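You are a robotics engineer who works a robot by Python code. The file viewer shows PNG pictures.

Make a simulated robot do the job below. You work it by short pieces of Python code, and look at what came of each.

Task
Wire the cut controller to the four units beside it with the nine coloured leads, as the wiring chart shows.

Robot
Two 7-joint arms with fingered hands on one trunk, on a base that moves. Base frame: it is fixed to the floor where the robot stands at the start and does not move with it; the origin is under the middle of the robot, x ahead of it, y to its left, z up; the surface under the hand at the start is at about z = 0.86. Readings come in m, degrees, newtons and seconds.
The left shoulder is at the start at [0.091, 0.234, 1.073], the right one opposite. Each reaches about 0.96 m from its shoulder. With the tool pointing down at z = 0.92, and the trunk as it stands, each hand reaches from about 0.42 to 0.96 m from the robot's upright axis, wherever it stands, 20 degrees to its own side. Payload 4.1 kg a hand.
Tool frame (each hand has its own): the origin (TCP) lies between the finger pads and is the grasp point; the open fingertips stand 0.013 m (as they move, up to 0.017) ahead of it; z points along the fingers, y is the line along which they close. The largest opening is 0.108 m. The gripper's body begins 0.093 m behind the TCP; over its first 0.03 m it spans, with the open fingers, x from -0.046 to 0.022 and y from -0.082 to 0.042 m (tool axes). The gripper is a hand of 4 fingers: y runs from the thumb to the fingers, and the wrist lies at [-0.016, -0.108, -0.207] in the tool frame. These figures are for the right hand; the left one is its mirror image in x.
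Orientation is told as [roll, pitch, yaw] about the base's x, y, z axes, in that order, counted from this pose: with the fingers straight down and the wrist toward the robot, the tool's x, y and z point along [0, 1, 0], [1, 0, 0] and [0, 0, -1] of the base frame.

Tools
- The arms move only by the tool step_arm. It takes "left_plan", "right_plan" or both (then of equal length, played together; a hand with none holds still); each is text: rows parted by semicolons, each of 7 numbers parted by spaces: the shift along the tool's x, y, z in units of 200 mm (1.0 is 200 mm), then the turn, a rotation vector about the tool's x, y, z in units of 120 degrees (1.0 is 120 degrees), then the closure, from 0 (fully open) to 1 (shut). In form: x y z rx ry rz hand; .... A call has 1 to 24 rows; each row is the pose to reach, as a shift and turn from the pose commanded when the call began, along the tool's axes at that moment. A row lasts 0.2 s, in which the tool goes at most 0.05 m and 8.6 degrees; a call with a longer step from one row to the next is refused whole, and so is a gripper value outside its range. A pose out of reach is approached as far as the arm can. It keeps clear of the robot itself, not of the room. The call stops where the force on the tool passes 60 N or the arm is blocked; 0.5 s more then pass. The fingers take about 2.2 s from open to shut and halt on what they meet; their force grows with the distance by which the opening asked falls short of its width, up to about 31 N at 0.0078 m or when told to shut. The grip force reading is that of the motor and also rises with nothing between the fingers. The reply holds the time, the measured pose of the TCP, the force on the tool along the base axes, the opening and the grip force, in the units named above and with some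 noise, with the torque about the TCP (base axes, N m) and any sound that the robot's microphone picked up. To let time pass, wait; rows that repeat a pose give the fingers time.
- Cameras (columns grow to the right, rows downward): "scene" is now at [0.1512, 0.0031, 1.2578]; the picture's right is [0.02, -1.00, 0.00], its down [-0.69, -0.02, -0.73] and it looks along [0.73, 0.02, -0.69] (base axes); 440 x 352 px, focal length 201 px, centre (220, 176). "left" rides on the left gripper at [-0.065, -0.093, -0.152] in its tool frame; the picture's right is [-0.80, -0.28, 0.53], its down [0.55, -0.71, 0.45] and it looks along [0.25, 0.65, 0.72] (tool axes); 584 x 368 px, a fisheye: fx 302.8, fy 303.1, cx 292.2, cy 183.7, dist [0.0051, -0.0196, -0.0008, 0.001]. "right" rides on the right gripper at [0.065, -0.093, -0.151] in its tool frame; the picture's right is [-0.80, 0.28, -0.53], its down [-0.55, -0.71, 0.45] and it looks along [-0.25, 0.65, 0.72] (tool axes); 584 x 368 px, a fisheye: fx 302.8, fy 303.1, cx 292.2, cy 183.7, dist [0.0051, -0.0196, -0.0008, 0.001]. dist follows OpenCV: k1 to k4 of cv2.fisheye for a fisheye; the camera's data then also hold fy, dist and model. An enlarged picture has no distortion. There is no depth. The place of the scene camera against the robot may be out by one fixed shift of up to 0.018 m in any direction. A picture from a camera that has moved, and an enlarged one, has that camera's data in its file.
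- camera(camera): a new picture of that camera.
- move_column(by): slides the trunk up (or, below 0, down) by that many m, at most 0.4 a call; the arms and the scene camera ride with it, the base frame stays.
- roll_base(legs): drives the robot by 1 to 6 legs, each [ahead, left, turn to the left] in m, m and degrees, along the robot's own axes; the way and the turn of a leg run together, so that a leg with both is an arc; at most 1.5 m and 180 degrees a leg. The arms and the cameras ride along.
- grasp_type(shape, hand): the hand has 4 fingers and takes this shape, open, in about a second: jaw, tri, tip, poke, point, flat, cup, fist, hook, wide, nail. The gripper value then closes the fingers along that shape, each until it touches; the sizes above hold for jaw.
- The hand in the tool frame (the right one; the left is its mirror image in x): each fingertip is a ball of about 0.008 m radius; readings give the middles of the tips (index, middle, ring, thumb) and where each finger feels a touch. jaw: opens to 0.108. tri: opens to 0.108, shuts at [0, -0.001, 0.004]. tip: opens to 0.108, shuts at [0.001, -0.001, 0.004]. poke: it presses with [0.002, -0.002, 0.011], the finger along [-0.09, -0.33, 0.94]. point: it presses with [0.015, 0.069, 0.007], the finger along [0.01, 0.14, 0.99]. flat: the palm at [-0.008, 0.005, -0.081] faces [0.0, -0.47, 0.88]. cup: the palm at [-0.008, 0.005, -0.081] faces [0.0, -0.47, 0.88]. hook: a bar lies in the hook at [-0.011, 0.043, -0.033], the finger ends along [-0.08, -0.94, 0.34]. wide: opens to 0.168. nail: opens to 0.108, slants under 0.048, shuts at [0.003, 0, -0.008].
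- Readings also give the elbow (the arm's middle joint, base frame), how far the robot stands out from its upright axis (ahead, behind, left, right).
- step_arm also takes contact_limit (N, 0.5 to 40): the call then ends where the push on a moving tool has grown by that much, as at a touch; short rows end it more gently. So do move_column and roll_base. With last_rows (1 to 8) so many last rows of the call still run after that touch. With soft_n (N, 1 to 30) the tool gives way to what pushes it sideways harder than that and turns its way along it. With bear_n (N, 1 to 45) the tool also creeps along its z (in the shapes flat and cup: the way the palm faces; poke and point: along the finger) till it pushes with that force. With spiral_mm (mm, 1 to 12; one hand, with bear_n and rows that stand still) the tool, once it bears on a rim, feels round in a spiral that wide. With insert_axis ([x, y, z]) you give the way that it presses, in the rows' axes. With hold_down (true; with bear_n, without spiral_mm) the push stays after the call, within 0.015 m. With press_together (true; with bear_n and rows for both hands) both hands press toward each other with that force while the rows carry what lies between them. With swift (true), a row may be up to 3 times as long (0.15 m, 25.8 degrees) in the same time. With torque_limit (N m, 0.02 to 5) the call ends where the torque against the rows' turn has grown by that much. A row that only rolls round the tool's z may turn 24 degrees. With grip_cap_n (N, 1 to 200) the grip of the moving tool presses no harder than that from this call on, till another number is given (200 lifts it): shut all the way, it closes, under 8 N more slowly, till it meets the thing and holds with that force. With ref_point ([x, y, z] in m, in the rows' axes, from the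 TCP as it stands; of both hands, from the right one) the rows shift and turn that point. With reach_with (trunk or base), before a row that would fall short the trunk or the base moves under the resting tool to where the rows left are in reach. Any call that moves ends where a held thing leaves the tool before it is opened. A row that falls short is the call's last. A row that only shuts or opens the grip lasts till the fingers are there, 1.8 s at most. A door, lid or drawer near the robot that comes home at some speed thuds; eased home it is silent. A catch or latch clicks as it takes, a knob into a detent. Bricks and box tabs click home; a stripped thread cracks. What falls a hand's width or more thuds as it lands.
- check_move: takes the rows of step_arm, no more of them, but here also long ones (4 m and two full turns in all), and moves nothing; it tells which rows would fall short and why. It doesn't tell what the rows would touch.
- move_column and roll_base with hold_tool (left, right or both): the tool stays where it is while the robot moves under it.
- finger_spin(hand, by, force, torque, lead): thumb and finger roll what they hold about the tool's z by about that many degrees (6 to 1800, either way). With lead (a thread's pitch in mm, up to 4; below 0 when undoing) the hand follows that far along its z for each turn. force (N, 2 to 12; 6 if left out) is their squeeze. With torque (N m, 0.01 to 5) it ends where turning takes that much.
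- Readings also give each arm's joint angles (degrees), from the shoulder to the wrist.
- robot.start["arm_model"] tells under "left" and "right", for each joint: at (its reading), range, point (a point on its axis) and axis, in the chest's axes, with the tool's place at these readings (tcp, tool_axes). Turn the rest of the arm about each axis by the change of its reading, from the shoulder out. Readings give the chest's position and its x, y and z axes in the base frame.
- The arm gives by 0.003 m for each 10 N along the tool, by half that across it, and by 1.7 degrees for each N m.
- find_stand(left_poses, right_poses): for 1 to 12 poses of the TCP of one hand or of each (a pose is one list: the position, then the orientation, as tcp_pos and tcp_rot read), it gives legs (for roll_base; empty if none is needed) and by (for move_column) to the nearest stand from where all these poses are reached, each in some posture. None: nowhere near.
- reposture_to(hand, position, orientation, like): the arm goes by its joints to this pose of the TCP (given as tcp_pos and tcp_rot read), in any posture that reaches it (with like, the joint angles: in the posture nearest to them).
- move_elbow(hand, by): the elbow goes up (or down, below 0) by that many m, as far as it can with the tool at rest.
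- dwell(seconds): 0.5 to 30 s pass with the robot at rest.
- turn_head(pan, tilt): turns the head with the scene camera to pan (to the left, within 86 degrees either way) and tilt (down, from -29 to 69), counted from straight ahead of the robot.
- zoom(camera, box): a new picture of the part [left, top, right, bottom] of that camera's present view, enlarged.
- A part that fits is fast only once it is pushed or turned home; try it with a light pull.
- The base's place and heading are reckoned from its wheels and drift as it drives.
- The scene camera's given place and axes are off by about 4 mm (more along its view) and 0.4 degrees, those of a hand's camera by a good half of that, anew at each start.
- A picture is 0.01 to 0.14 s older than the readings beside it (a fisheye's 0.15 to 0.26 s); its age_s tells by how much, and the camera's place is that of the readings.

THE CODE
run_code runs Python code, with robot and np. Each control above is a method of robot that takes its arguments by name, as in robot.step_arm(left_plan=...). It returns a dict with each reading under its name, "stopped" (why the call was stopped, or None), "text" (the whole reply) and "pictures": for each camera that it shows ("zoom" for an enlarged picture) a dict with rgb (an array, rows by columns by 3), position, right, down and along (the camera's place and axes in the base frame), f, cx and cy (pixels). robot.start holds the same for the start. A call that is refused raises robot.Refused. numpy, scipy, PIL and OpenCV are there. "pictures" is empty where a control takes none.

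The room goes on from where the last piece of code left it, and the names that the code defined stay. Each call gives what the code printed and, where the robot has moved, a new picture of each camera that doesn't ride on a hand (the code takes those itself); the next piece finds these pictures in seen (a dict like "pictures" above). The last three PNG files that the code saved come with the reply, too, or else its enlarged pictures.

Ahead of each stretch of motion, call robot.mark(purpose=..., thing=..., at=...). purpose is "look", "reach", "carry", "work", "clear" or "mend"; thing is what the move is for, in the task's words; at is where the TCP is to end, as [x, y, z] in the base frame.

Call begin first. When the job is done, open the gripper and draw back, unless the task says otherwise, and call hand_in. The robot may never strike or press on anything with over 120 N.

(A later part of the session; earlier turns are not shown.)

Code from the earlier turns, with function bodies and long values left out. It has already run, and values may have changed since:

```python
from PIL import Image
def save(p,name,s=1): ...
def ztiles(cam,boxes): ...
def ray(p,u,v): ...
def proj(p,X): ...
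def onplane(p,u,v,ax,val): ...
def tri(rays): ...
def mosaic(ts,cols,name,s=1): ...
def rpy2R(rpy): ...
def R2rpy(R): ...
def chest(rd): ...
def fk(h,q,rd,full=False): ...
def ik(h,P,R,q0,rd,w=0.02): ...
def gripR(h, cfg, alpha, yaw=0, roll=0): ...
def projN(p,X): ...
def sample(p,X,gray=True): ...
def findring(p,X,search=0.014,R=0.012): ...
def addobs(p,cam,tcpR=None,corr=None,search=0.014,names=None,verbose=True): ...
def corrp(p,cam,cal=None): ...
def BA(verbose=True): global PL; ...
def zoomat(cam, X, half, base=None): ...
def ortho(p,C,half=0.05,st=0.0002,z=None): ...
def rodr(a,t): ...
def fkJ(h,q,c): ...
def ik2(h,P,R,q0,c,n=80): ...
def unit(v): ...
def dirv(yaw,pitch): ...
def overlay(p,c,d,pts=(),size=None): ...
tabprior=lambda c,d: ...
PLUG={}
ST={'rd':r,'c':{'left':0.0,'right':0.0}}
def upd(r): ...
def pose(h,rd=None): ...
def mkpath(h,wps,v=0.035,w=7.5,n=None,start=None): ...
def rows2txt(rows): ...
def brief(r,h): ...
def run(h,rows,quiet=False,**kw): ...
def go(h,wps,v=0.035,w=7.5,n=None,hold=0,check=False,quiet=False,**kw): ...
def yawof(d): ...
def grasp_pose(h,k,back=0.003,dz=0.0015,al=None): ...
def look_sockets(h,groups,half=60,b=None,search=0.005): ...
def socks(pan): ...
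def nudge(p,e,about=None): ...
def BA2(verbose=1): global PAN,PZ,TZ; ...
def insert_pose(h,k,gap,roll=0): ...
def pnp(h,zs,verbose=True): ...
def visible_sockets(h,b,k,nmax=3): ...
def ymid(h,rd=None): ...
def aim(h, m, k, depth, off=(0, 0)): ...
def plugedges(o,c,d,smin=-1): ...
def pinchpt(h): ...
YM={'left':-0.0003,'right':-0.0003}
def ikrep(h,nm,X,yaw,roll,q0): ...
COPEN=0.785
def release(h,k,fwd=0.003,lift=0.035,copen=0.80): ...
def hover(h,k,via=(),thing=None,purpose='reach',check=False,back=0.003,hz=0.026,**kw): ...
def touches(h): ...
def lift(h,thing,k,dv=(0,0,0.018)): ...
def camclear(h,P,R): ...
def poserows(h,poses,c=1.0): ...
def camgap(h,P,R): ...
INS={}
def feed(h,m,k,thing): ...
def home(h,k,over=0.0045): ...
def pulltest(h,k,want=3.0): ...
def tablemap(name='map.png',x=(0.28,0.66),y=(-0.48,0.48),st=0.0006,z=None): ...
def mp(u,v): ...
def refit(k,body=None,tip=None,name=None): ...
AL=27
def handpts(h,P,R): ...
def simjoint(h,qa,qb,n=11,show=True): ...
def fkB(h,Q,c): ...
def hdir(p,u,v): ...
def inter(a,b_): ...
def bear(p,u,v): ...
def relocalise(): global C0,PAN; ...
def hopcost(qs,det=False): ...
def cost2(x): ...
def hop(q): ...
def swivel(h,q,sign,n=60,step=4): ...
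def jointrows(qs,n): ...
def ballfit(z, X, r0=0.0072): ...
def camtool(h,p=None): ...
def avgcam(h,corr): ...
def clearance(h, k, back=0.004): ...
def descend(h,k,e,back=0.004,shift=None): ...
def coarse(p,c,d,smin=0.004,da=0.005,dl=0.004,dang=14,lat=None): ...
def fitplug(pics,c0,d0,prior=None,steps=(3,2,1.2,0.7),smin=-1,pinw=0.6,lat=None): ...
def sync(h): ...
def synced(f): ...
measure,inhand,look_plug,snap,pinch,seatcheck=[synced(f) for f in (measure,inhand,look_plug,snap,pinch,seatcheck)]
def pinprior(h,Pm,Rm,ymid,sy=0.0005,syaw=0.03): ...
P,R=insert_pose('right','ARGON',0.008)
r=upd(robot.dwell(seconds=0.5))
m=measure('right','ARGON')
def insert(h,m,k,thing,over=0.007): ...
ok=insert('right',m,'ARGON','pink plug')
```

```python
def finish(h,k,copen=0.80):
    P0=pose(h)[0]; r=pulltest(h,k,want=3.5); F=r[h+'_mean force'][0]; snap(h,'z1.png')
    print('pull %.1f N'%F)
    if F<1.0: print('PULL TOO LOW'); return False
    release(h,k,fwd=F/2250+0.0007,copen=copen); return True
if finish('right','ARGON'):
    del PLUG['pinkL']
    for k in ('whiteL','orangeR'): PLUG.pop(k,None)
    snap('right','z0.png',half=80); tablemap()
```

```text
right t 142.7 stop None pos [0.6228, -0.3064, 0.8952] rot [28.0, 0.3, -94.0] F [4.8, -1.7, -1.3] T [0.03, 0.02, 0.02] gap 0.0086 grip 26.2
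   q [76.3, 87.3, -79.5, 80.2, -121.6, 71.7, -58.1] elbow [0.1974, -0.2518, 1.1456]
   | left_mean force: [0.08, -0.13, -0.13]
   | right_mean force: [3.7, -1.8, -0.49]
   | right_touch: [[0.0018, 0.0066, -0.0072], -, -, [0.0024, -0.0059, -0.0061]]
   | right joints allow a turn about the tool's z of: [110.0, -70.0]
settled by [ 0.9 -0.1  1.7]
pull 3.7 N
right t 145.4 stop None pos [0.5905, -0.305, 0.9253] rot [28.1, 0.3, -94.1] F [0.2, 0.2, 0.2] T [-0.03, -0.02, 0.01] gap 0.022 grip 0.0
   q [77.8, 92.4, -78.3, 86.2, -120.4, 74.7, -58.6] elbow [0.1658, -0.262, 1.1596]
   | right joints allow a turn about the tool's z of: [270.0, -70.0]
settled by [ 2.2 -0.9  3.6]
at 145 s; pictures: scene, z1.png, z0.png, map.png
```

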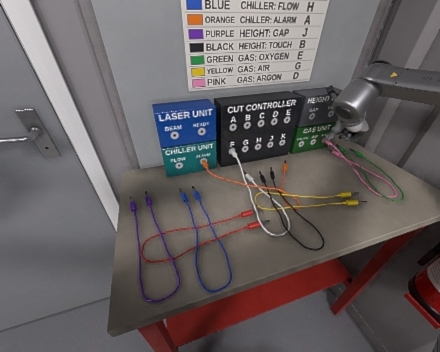

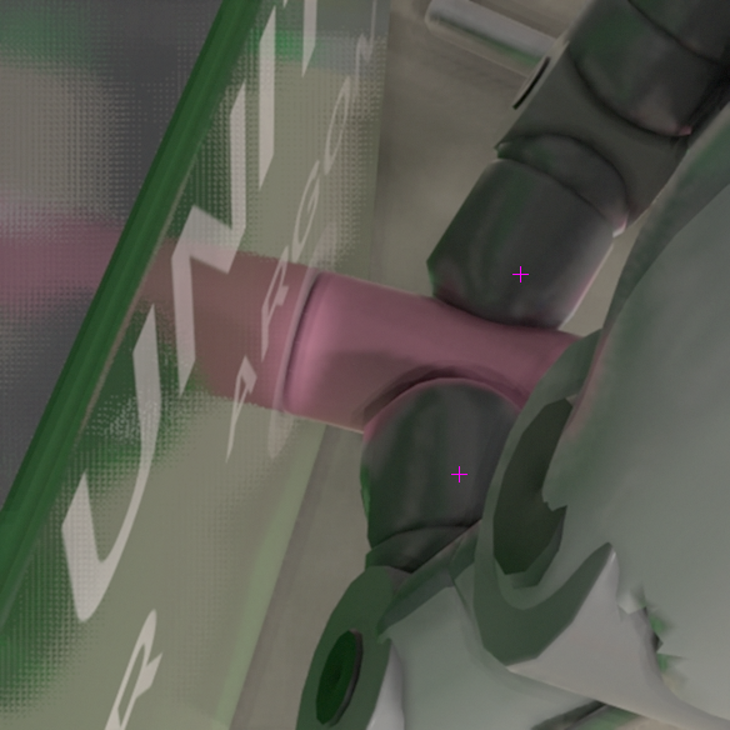

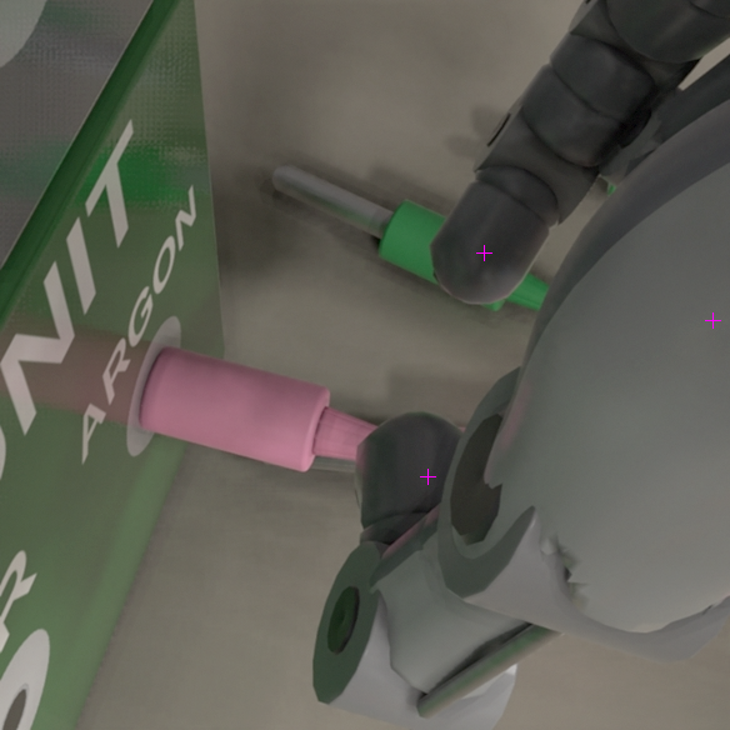

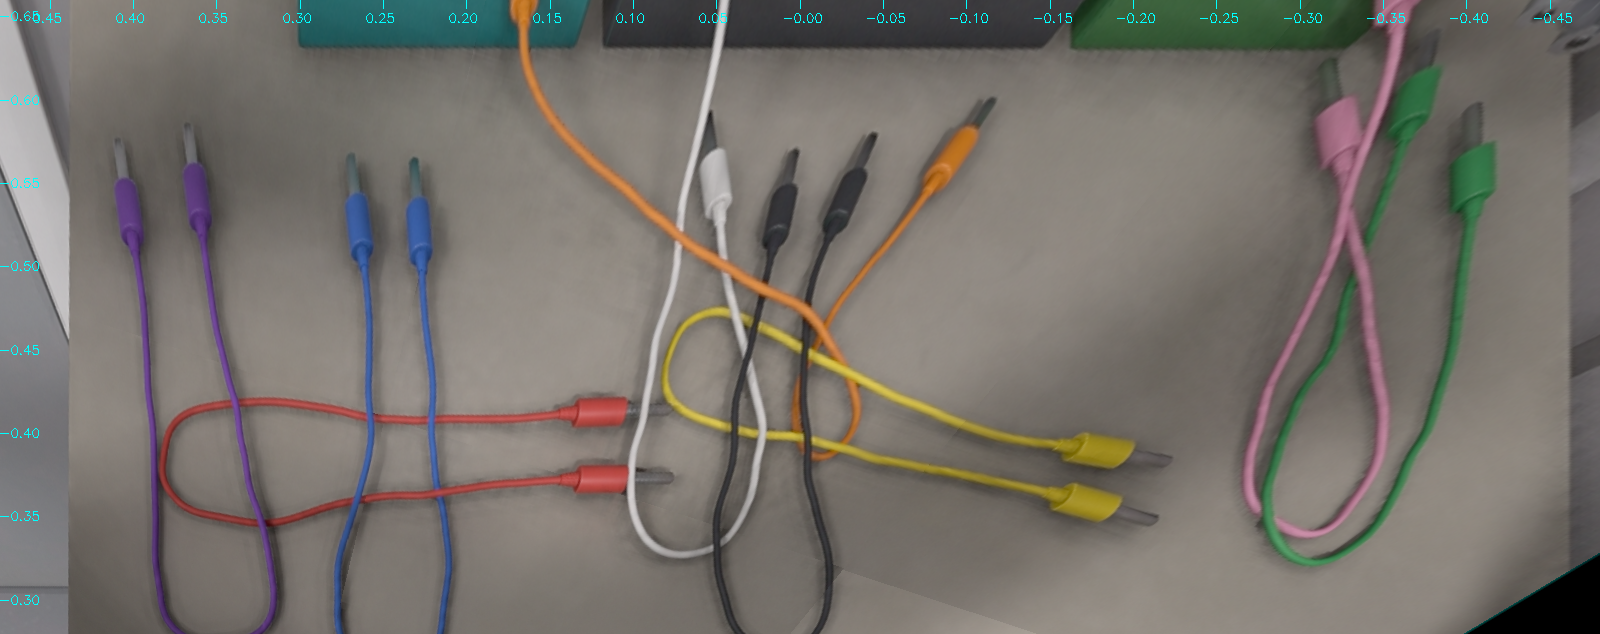

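```python
ims=[refit('yellowF',(1100,450),(1172,460)),refit('yellowN',(1088,502),(1158,518)),refit('whiteR',(716,178),(710,112)),refit('blackL',(781,212),(796,150)),refit('blackR',(848,197),(876,133)),refit('orangeL',(953,157),(994,99)),refit('pinkR',(1338,132),(1328,60))]
mosaic(ims,4,'z0.png',1.2)
via=[([0.53,-0.27,0.965],gripR('right','I',AL,-25),COPEN),([0.43,-0.19,0.955],gripR('right','I',AL,-80),COPEN)]
rows=hover('right','yellowF',via=via,check=True,back=0.005)
```

```text
yellowF [ 0.3902 -0.1781  0.868 ] -98.7 62 shift [-6.6 24.5  0.5]
yellowN [ 0.359  -0.1707  0.868 ] -104.9 66 shift [ 3.7 20.4  0.5]
whiteR [0.5498 0.0509 0.868 ] 7.2 67 shift [14.2  5.3  0.5]
blackL [0.5295 0.0125 0.868 ] -12.5 49 shift [6.2 3.6 0.5]
blackR [ 0.5391 -0.0264  0.868 ] -23.5 63 shift [4.3 5.3 0.5]
orangeL [ 0.5638 -0.0893  0.8681] -35.7 68 shift [6.6 8.2 0.6]
pinkR [ 0.5806 -0.3229  0.8681] 9.1 69 shift [15.   0.2 -0. ]
18 rows: every row is in reach
right fingertips at the last pose, as now bent (base frame): [[0.37, -0.17, 0.893], [0.397, -0.144, 0.927], [0.404, -0.125, 0.927], [0.408, -0.173, 0.894]]
at 145 s; pictures: scene, z0.png
```

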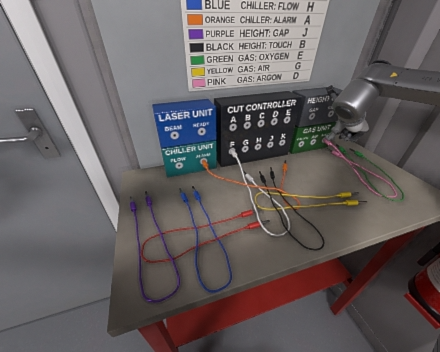

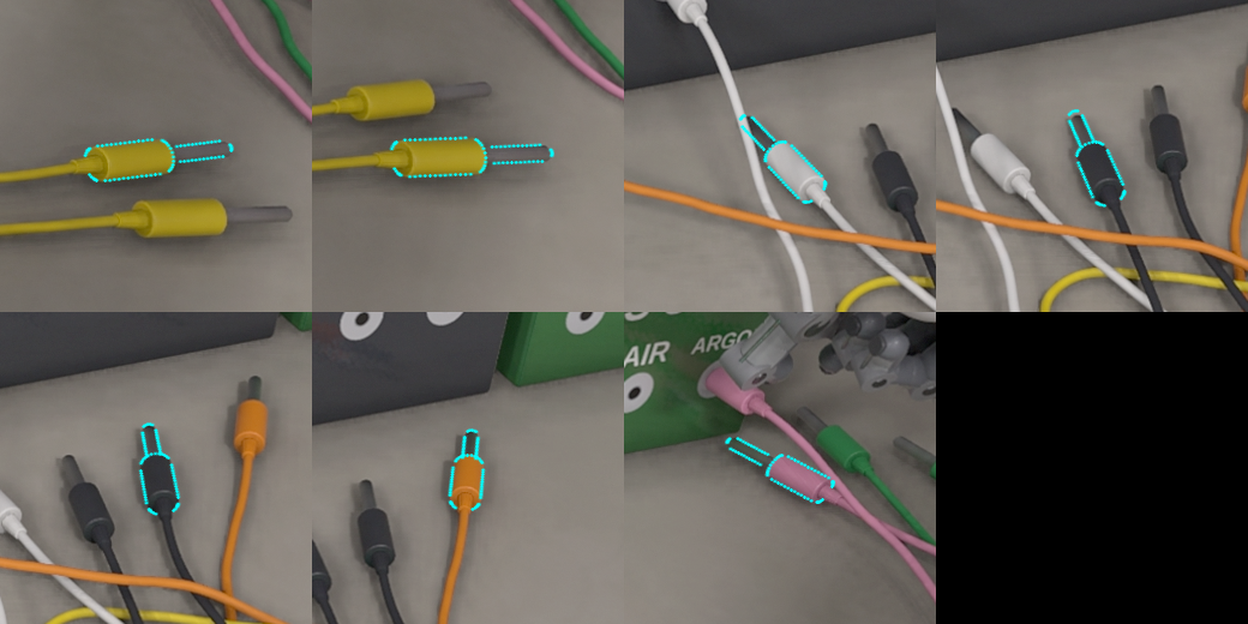

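```python
r=hover('right','yellowF',via=via,thing='yellow lead, first plug',back=0.005)
e,b=look_plug('right','yellowF',name='z0.png',usepnp=False); save(b,'r.png',1.5); print(clearance('right','yellowF'))
```

```text
right t 149.2 stop None pos [0.388, -0.174, 0.8863] rot [27.3, -0.3, 171.4] F [-0.7, 0.0, 0.0] T [0.0, -0.03, 0.0] gap 0.0227 grip 0.0
   q [102.2, 80.1, -121.1, 91.4, -70.2, 107.7, 36.9] elbow [0.2358, -0.2136, 1.2088]
   | left_mean force: [0.02, -0.28, 0.27]
   | right_mean force: [-0.02, -0.3, -0.1]
   | right joints allow a turn about the tool's z of: [140.0, -200.0]
settled by [-0.8 -1.7  1.7]
yellowF moved mm [-0.2 -2.6  0.1] yaw -98.7 -> -99.9 n 40
0.018419909186396508
at 149 s; pictures: scene, z0.png, r.png
```

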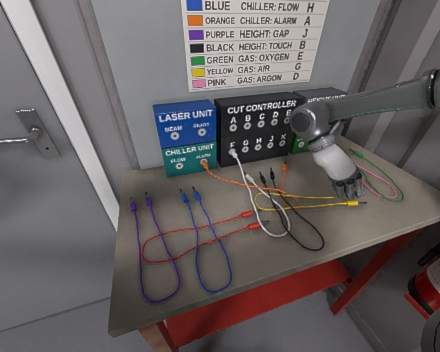

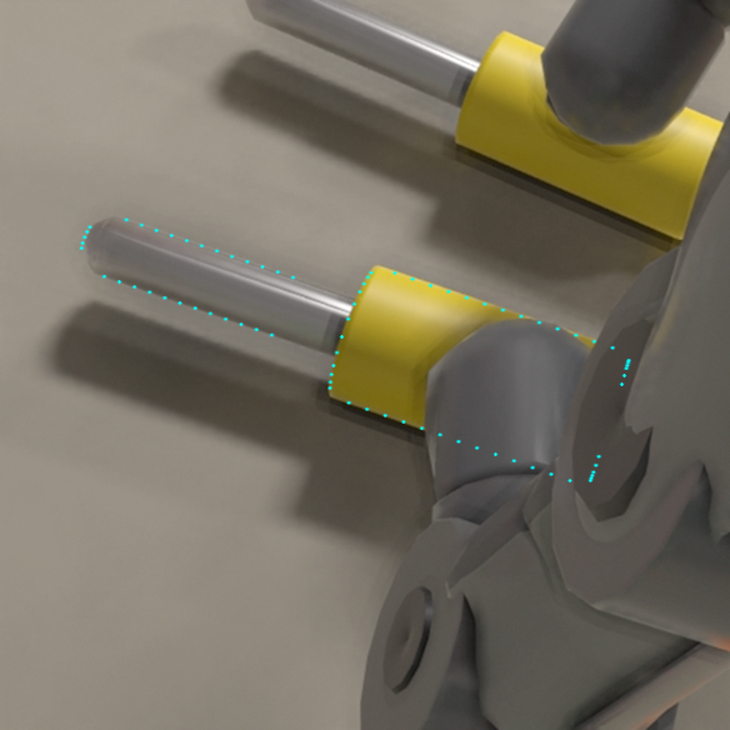

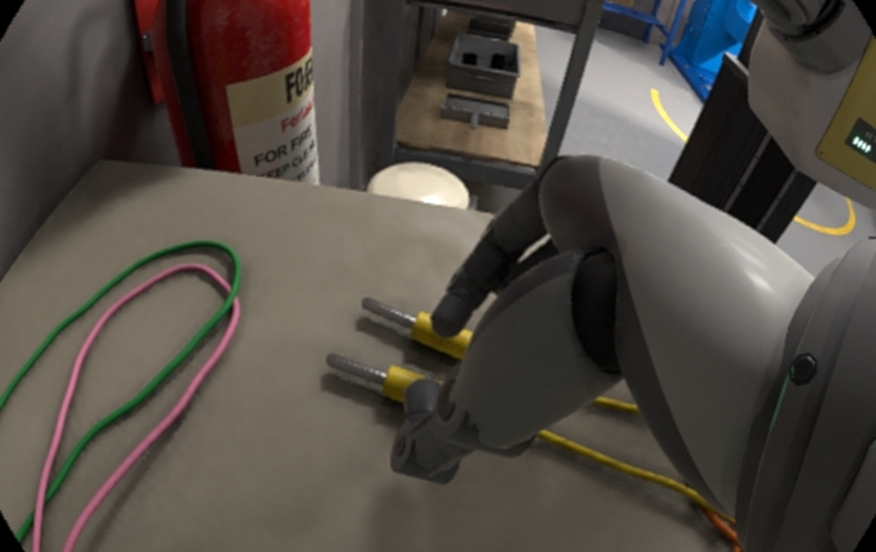

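```python
e=np.array([0,0,-0.0012,0,0,0])
r=descend('right','yellowF',e,back=0.0065); z=snap('right')
```

```text
shift 18.4 mm
xy error [-0.6 -0.5  0. ]
right t 152.1 stop None pos [0.4082, -0.1801, 0.8617] rot [26.8, -0.2, 169.9] F [0.5, 1.0, 2.0] T [0.06, 0.02, 0.02] gap 0.0239 grip 0.1
   q [98.3, 76.7, -120.7, 85.5, -69.6, 105.6, 35.1] elbow [0.2582, -0.2016, 1.1907]
   | left_mean force: [-0.21, 0.02, -0.16]
   | right_mean force: [0.18, 0.56, 1.73]
   | right_touch: [[-0.003, 0.0144, -0.0004], -, -, [-0.0052, -0.0143, -0.0013]]
   | right joints allow a turn about the tool's z of: [140.0, -210.0]
settled by [ 0.5 -0.6  0.8]
at 152 s; pictures: scene, z0.png
```

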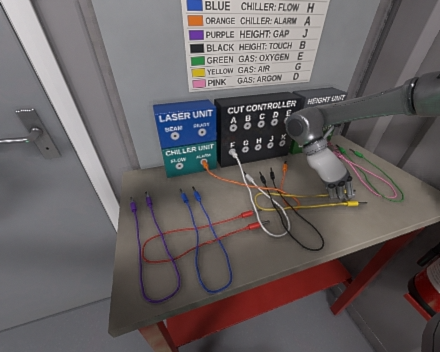

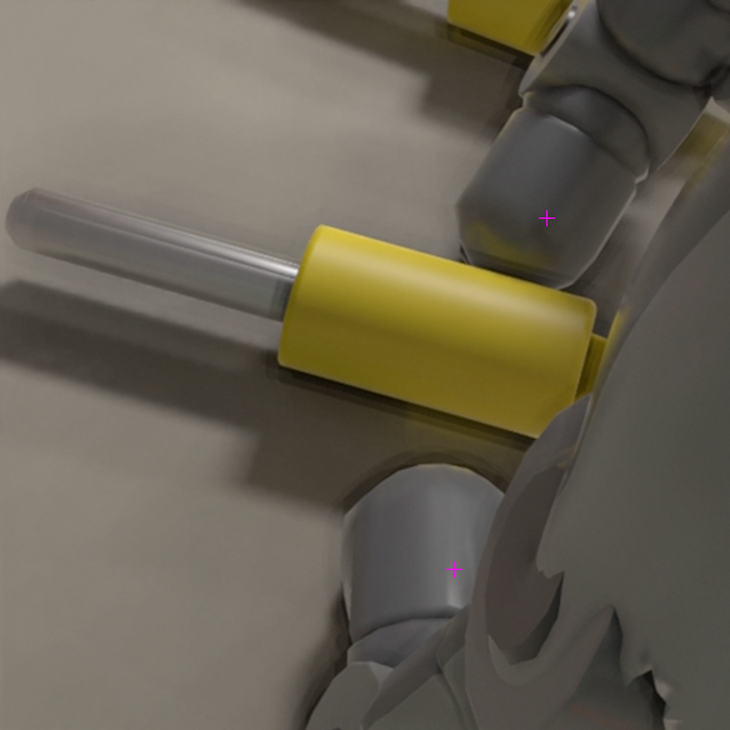

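```python
r=pinch('right')
lift('right','yellow lead to gas AIR','AIR')
P,R=insert_pose('right','AIR',0.008,roll=-3)
via=[([0.45,-0.21,0.92],gripR('right','I',AL,-65)),([0.53,-0.248,0.912],gripR('right','I',AL,-15)),(P,R)]
rows=go('right',via,v=0.025,hold=2,check=True)
```

```text
before pinch: centre ahead 6.6 mm, lateral 4.7, yaw diff 1.8, n 41
right t 153.8 stop None pos [0.4089, -0.1815, 0.8609] rot [27.2, -0.3, 171.2] F [-0.3, 0.1, 2.8] T [0.04, 0.01, 0.02] gap 0.0119 grip 5.2
   q [98.3, 76.8, -120.7, 85.9, -70.5, 105.6, 34.2] elbow [0.2556, -0.2039, 1.1931]
   | left_mean force: [0.11, 0.0, 0.09]
   | right_mean force: [-0.14, 0.16, 2.04]
   | right_touch: [[0.0008, 0.0085, -0.0069], -, -, [-0.0003, -0.0076, -0.0061]]
   | right joints allow a turn about the tool's z of: [140.0, -200.0]
right t 155.3 stop None pos [0.4084, -0.183, 0.8767] rot [27.0, -0.3, 171.3] F [0.1, 1.0, 0.2] T [-0.01, -0.03, -0.02] gap 0.0091 grip 11.6
   q [99.9, 77.7, -120.2, 86.2, -70.5, 107.6, 33.9] elbow [0.2511, -0.2071, 1.2001]
   | right_touch: [[0.0021, 0.0071, -0.007], -, -, [0.0005, -0.0061, -0.0081]]
   | right joints allow a turn about the tool's z of: [140.0, -200.0]
settled by [ 0.4 -0.5  2.3]
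held: ahead of pinch 4.0, below 1.2 mm, alpha 28.6, yaw -3.3, n 44 tips [ 0.0025  0.0121 -0.0073] [ 0.0014 -0.0125 -0.0089]
18 rows: every row is in reach
right fingertips at the last pose, as now bent (base frame): [[0.581, -0.264, 0.902], [0.544, -0.245, 0.944], [0.525, -0.242, 0.941], [0.581, -0.24, 0.901]]
at 155 s; pictures: scene, z1.png, z0.png
```

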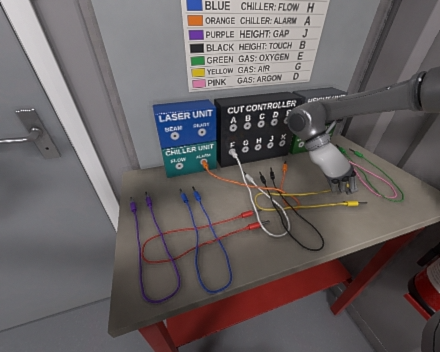

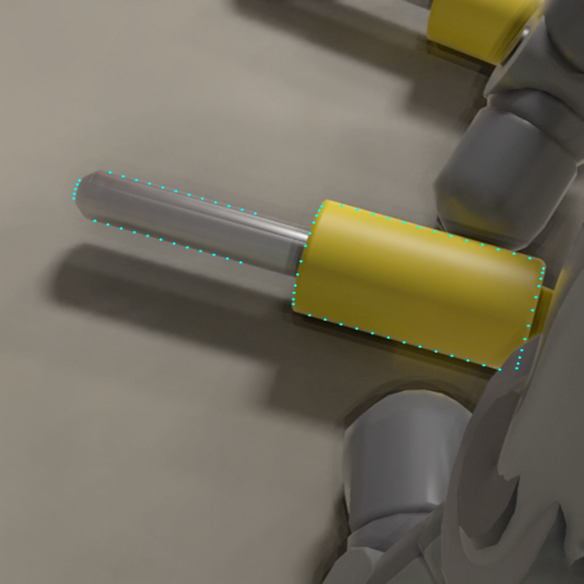

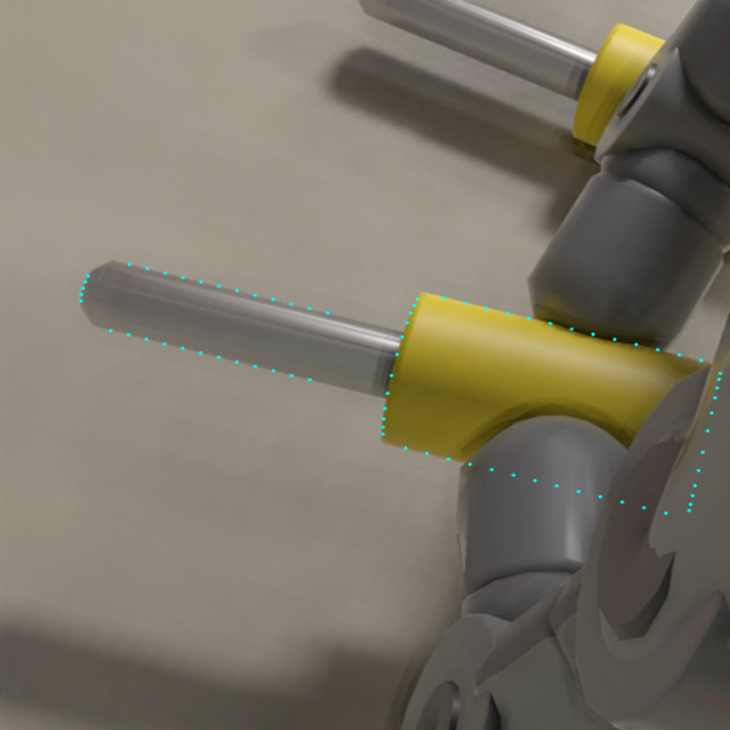

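```python
r=go('right',via,v=0.025,hold=2)
m=measure('right','AIR'); camclear('right',*aim('right',m,'AIR',0.03)); save(m['b'],'r.png',1.5)
```

```text
right t 159.5 stop None pos [0.5835, -0.2518, 0.8935] rot [29.0, -3.0, -93.5] F [-0.3, -0.9, -0.9] T [-0.02, 0.03, -0.02] gap 0.0083 grip 11.6
   q [106.7, 86.8, -120.0, 95.2, -120.5, 69.2, -39.3] elbow [0.1981, -0.2283, 1.2193]
   | left_mean force: [0.2, 0.23, -0.32]
   | right_mean force: [0.06, 0.03, -0.05]
   | right_touch: [[0.0016, 0.007, -0.0061], -, -, [0.0005, -0.0058, -0.0079]]
   | right joints allow a turn about the tool's z of: [240.0, -120.0]
settled by [ 0.6 -1.2  1.4]
pnp [('AIR', 72), ('OXYGEN', 72), ('GAP', 72), ('TOUCH', 72)] [-2.47 -0.16 -1.49 -1.08 -0.02  3.81] res 0.2
tool (array([ 0.0043, -0.0005, -0.0039]), array([ 0.8873, -0.0285,  0.4602])) n 43 | tip-socket mm [-10.13  -0.71  -1.09] yaw,pitch -1.59 1.53
camera housing: gap to panel 9.6 mm, lowest z 1.047, optical centre gap 23.2
at 160 s; pictures: scene, z0.png, r.png
```

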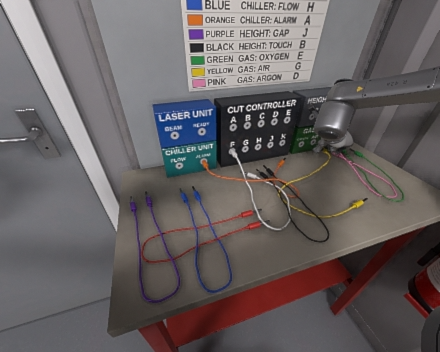

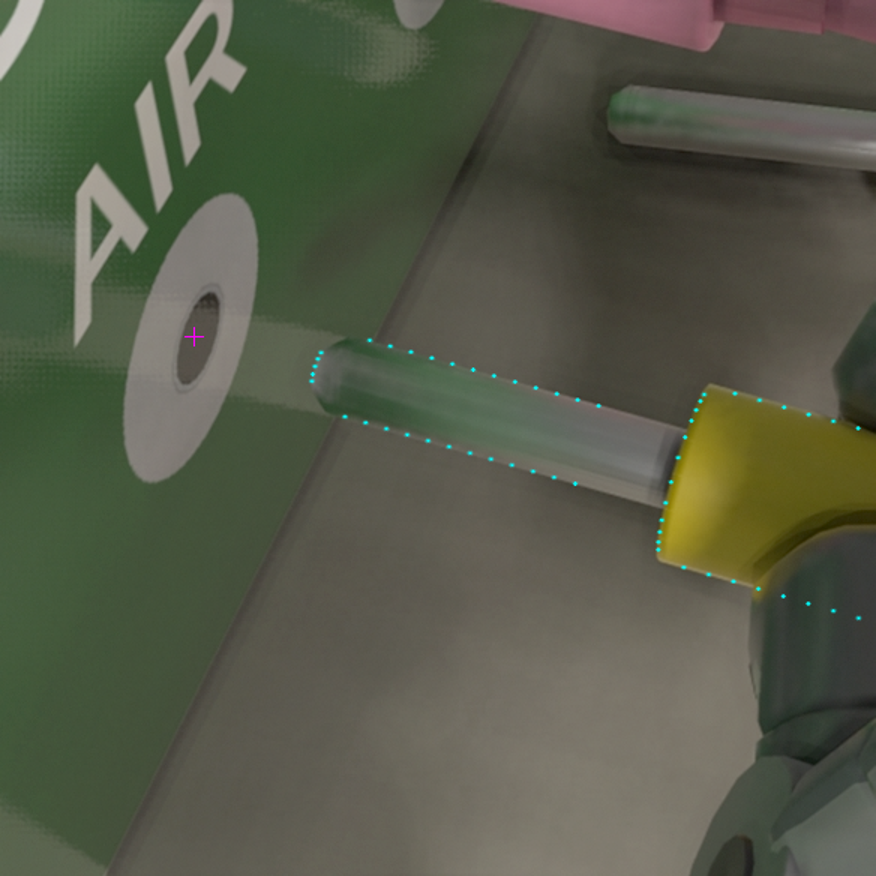

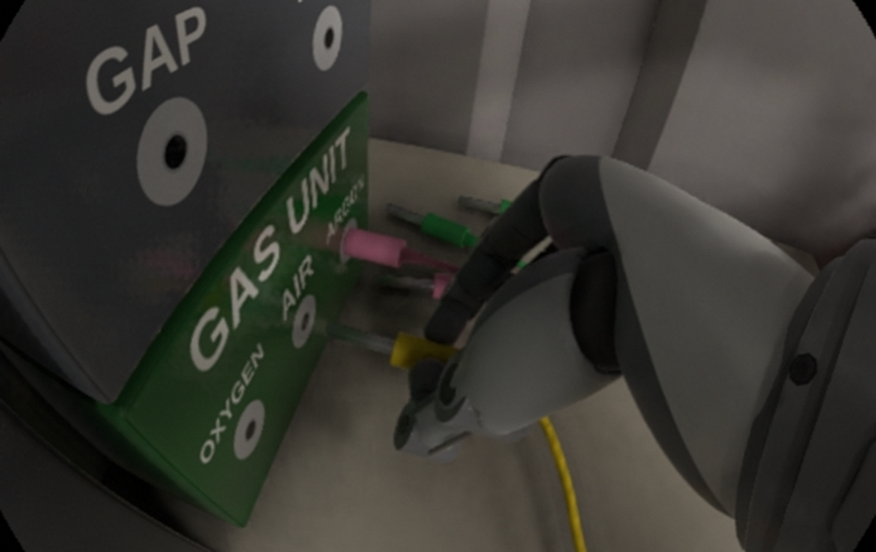

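```python
ok=insert('right',m,'AIR','yellow plug'); print(ok)
```

```text
right t 161.9 stop None pos [0.6054, -0.2535, 0.8958] rot [27.5, -3.2, -91.7] F [-2.7, 0.4, 0.2] T [0.03, 0.0, 0.0] gap 0.0089 grip 13.6
   q [105.7, 84.3, -119.1, 90.3, -118.0, 67.3, -44.2] elbow [0.2077, -0.223, 1.2165]
   | right_touch: [[0.0026, 0.0065, -0.006], -, -, [0.0006, -0.0061, -0.0083]]
   | right joints allow a turn about the tool's z of: [250.0, -140.0]
depth by readings 11.3 mm
lean 0.0 cam gap 10.0
right t 164.7 stop None pos [0.6259, -0.2531, 0.8945] rot [27.5, -3.2, -91.7] F [-15.9, 1.3, -0.4] T [-0.01, -0.08, 0.05] gap 0.0099 grip 25.5
   q [104.0, 81.2, -118.2, 85.3, -116.5, 66.0, -45.8] elbow [0.2303, -0.2138, 1.2109]
   | left_mean force: [0.28, 0.28, -0.07]
   | right_mean force: [-15.08, 1.95, -0.32]
   | right_touch: [[0.0025, 0.0073, -0.0075], -, -, [0.002, -0.0065, -0.0064]]
   | right joints allow a turn about the tool's z of: [360.0, -160.0]
   | heard: snap
settled by [-1.2 -1.1  1.2]
True
at 165 s; pictures: scene, z0.png
```

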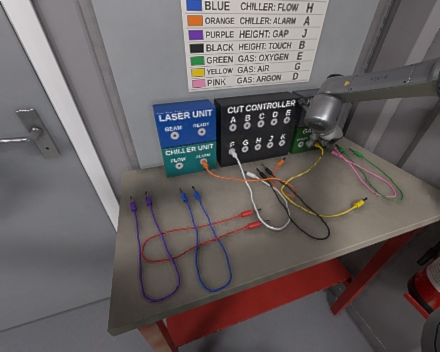

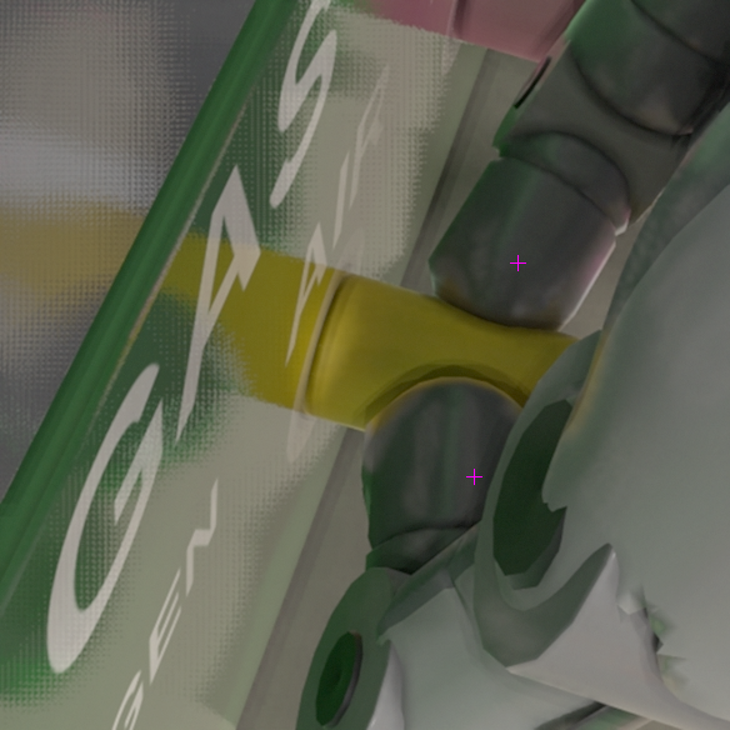

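```python
if finish('right','AIR',copen=0.82):
    del PLUG['yellowF']; tablemap()
    save(robot.zoom(camera='scene',box=[215,135,335,245])['pictures']['zoom'],'z0.png',2.5)
```

```text
right t 166.4 stop None pos [0.6238, -0.2534, 0.8955] rot [27.5, -3.1, -91.6] F [2.1, 1.2, 1.0] T [0.03, 0.01, 0.03] gap 0.0081 grip 25.6
   q [104.3, 81.9, -118.1, 86.4, -116.9, 66.4, -45.5] elbow [0.2263, -0.2163, 1.2158]
   | left_mean force: [0.05, -0.31, -0.27]
   | right_mean force: [2.5, 0.07, 0.51]
   | right_touch: [[0.0021, 0.0078, -0.0065], -, -, [0.0006, -0.0062, -0.006]]
   | right joints allow a turn about the tool's z of: [360.0, -150.0]
settled by [0.5 0.5 1.4]
pull 2.5 N
right t 169.1 stop None pos [0.5949, -0.2502, 0.9257] rot [27.6, -3.1, -91.6] F [-0.5, 0.3, 0.8] T [-0.01, 0.01, -0.02] gap 0.0196 grip 0.1
   q [109.7, 86.8, -119.2, 92.3, -117.0, 70.1, -46.8] elbow [0.193, -0.2294, 1.2265]
   | right joints allow a turn about the tool's z of: [250.0, -80.0]
at 169 s; pictures: scene, z1.png, map.png, z0.png
```

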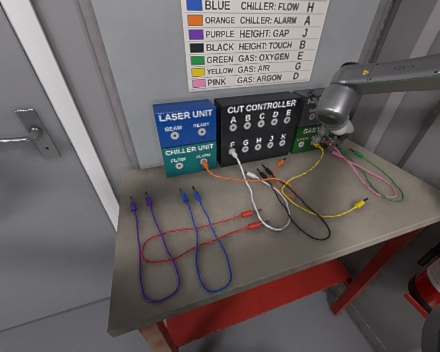

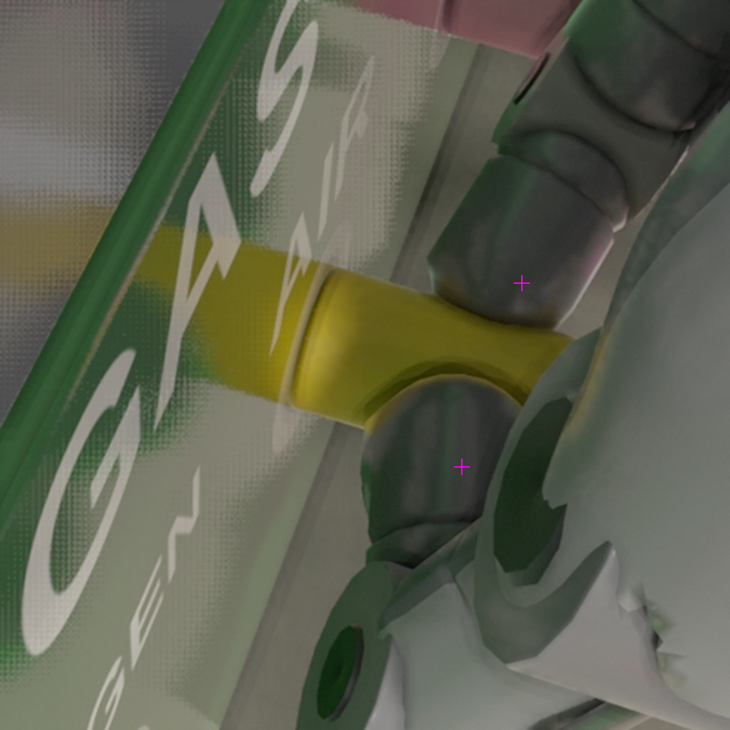

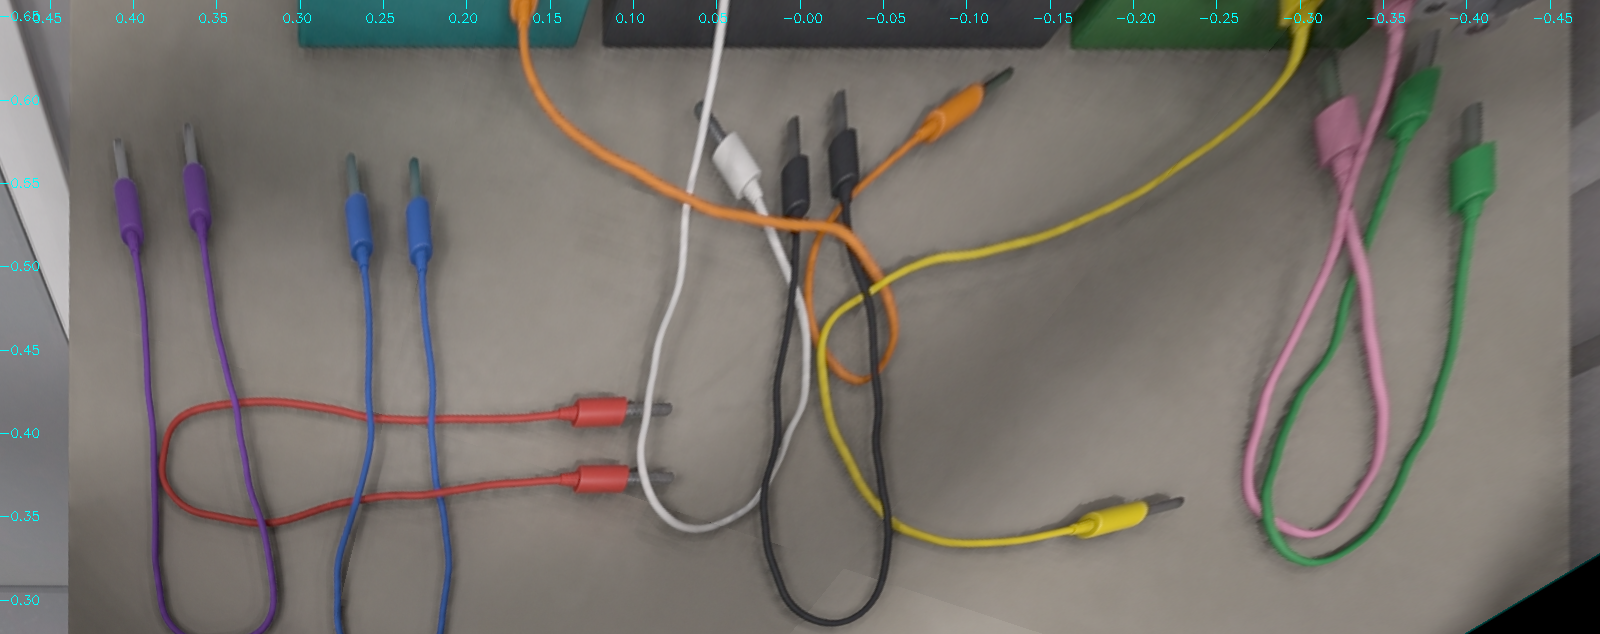

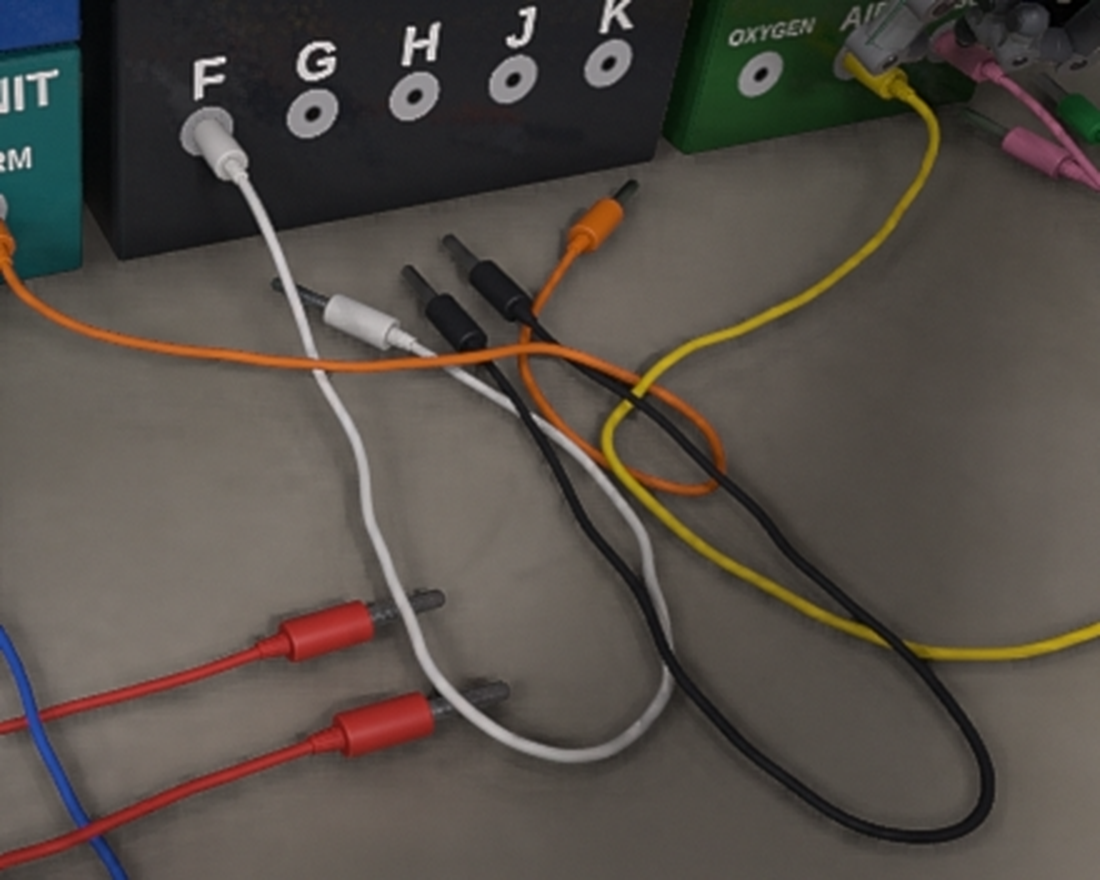

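```python
sync('right'); Pm,Rm=pose('right')
zs=corrp(zoomat('scene',Pm+Rm@np.array([-0.01,0,-0.03]),29),'scene')
Image.fromarray(overlay(zs,None,None,pts=[Pm+Rm@np.array(t) for t in ST['rd']['right_fingertips']])).resize((1320,1056),Image.LANCZOS).save('z0.png')
print(ST['rd']['right_fingertips'])
ims=[refit('whiteR',(737,165),(700,103)),refit('blackL',(796,187),(794,117)),refit('blackR',(844,162),(839,92)),refit('orangeL',(953,112),(1013,70)),refit('yellowN',(1116,520),(1184,501))]
mosaic(ims,5,'z1.png',1.1)
```

```text
settled by [ 1.9 -1.5  2.8]
[[0.0024, 0.0181, -0.007], [-0.0101, -0.0049, -0.0509], [-0.0275, -0.0083, -0.06], [0.0005, -0.0179, -0.0086]]
whiteR [0.5606 0.0384 0.868 ] 32.0 54 shift [ 10.7 -12.6   0. ]
blackL [0.5456 0.0032 0.8681] 1.4 60 shift [16.1 -9.3  0. ]
blackR [ 0.5616 -0.0258  0.868 ] 3.3 66 shift [22.5  0.6  0. ]
orangeL [ 0.5918 -0.0896  0.8681] -55.2 73 shift [28.  -0.4  0. ]
yellowN [ 0.3483 -0.1859  0.868 ] -75.4 68 shift [-10.6 -15.1  -0. ]
at 169 s; pictures: z0.png, z1.png
```

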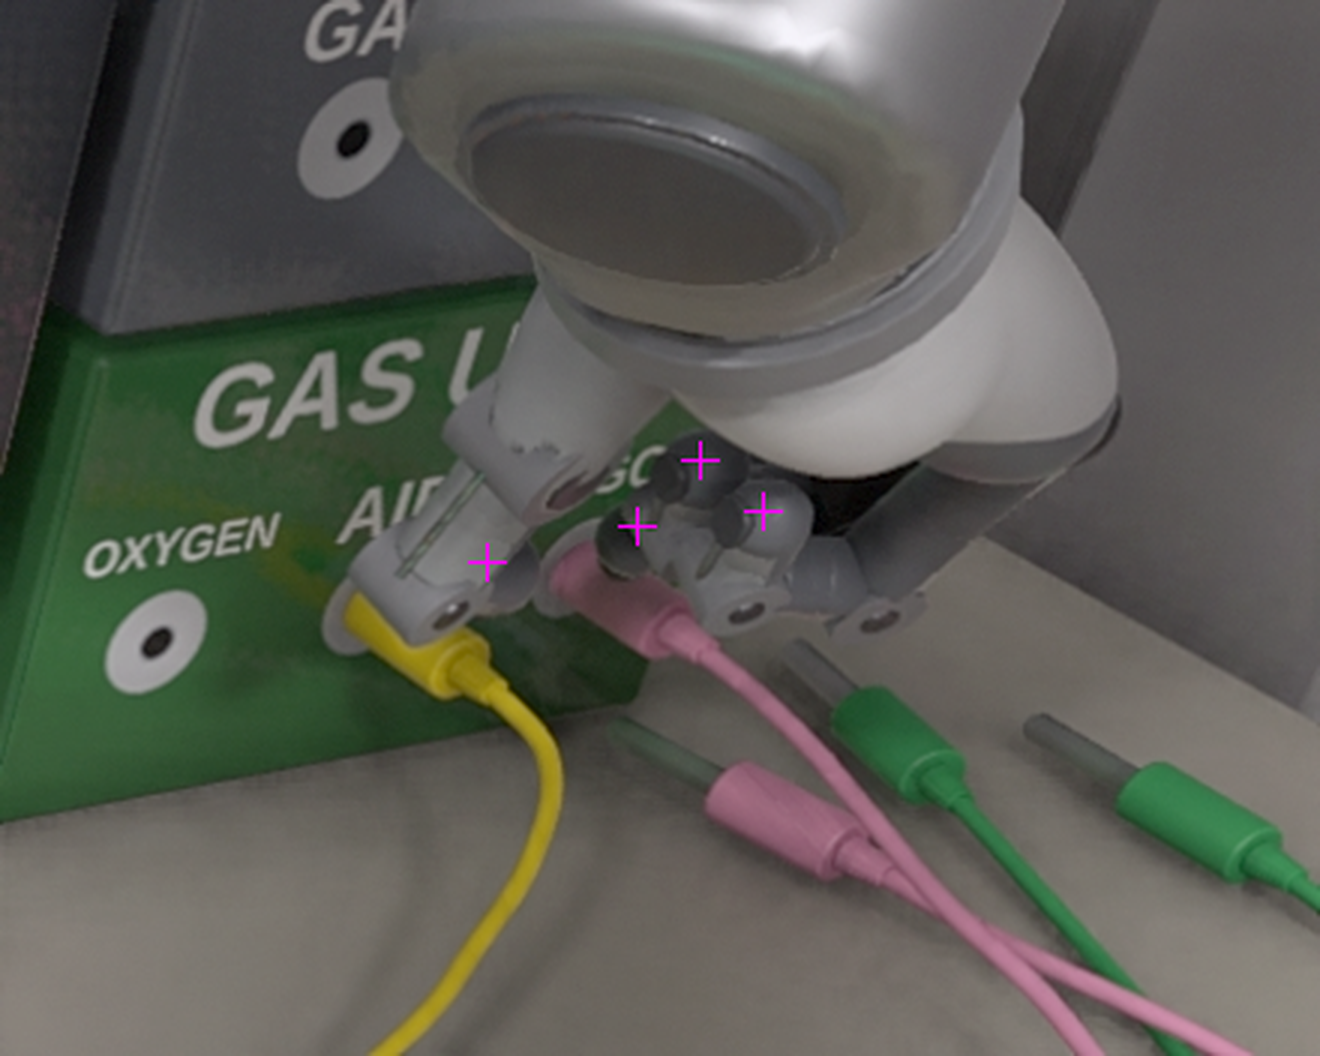

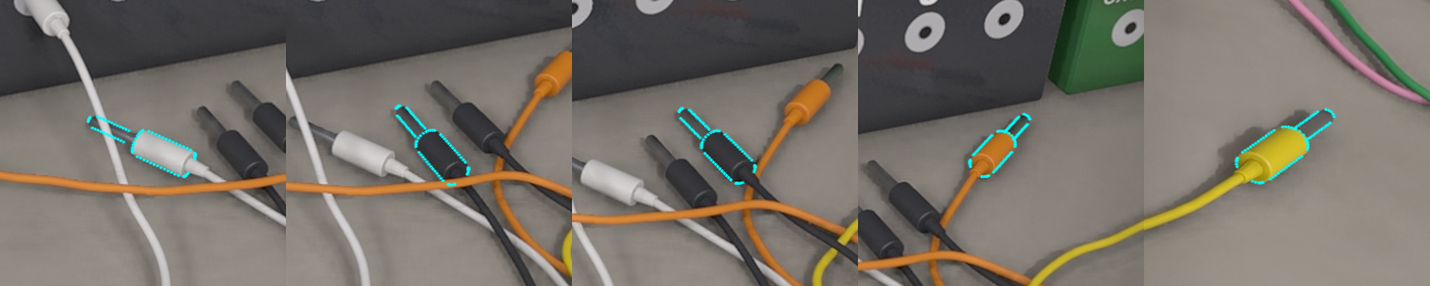

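```python
G=gripR('right','I',AL)
for nm,uv,xt in (('ring DIP',(746,612),-0.035),('ring PIP',(879,618),-0.036),('thumb IP rear',(452,614),-0.010),('thumb MP rear',(568,492),-0.010)):
    o,dv=ray(zs,uv[0]/3,uv[1]/3); o=Rm.T@(o-Pm); dv=Rm.T@dv; X=o+dv*(xt-o[0])/dv[0]
    W=G@(X-pinchpt('right')); print(nm,'tool',X,'ahead %.1f, toward index %.1f, up %.1f'%(W[0]*1000,-W[1]*1000,W[2]*1000))
```

```text
ring DIP tool [-0.035   0.0002 -0.0368] ahead -45.6, toward index 1.2, up 9.1
ring PIP tool [-0.036   0.0384 -0.0239] ahead -40.6, toward index 39.4, up -2.8
thumb IP rear tool [-0.01   -0.0333 -0.0113] ahead -11.7, toward index -32.3, up -2.3
thumb MP rear tool [-0.01   -0.0323 -0.0496] ahead -29.2, toward index -31.3, up 31.9
at 169 s; pictures: none, as the robot has not moved
```

```python
RR=gripR('right','I',AL)
r=hover('right','greenR',via=[([0.565,-0.32,0.95],RR,COPEN)],thing='green lead, first plug',back=0.005)
e,b=look_plug('right','greenR',name='z0.png'); save(b,'r.png',1.5); print(clearance('right','greenR'))
```

```text
right t 171.2 stop None pos [0.5475, -0.4031, 0.8848] rot [27.0, 0.4, -90.4] F [0.7, -0.8, -0.3] T [-0.02, -0.04, 0.0] gap 0.0231 grip 0.1
   q [102.8, 97.2, -123.4, 78.2, -110.0, 49.2, -66.7] elbow [0.1348, -0.2601, 1.1968]
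   | left_mean force: [0.34, -0.15, 0.03]
   | right_mean force: [0.36, 0.04, -0.22]
   | right joints allow a turn about the tool's z of: [100.0, -50.0]
settled by [ 1.2 -1.3  1.6]
greenR moved mm [ 2.9 -1.8  0.2] yaw -0.3 -> 0.1 n 44
0
at 171 s; pictures: scene, z0.png, r.png
```

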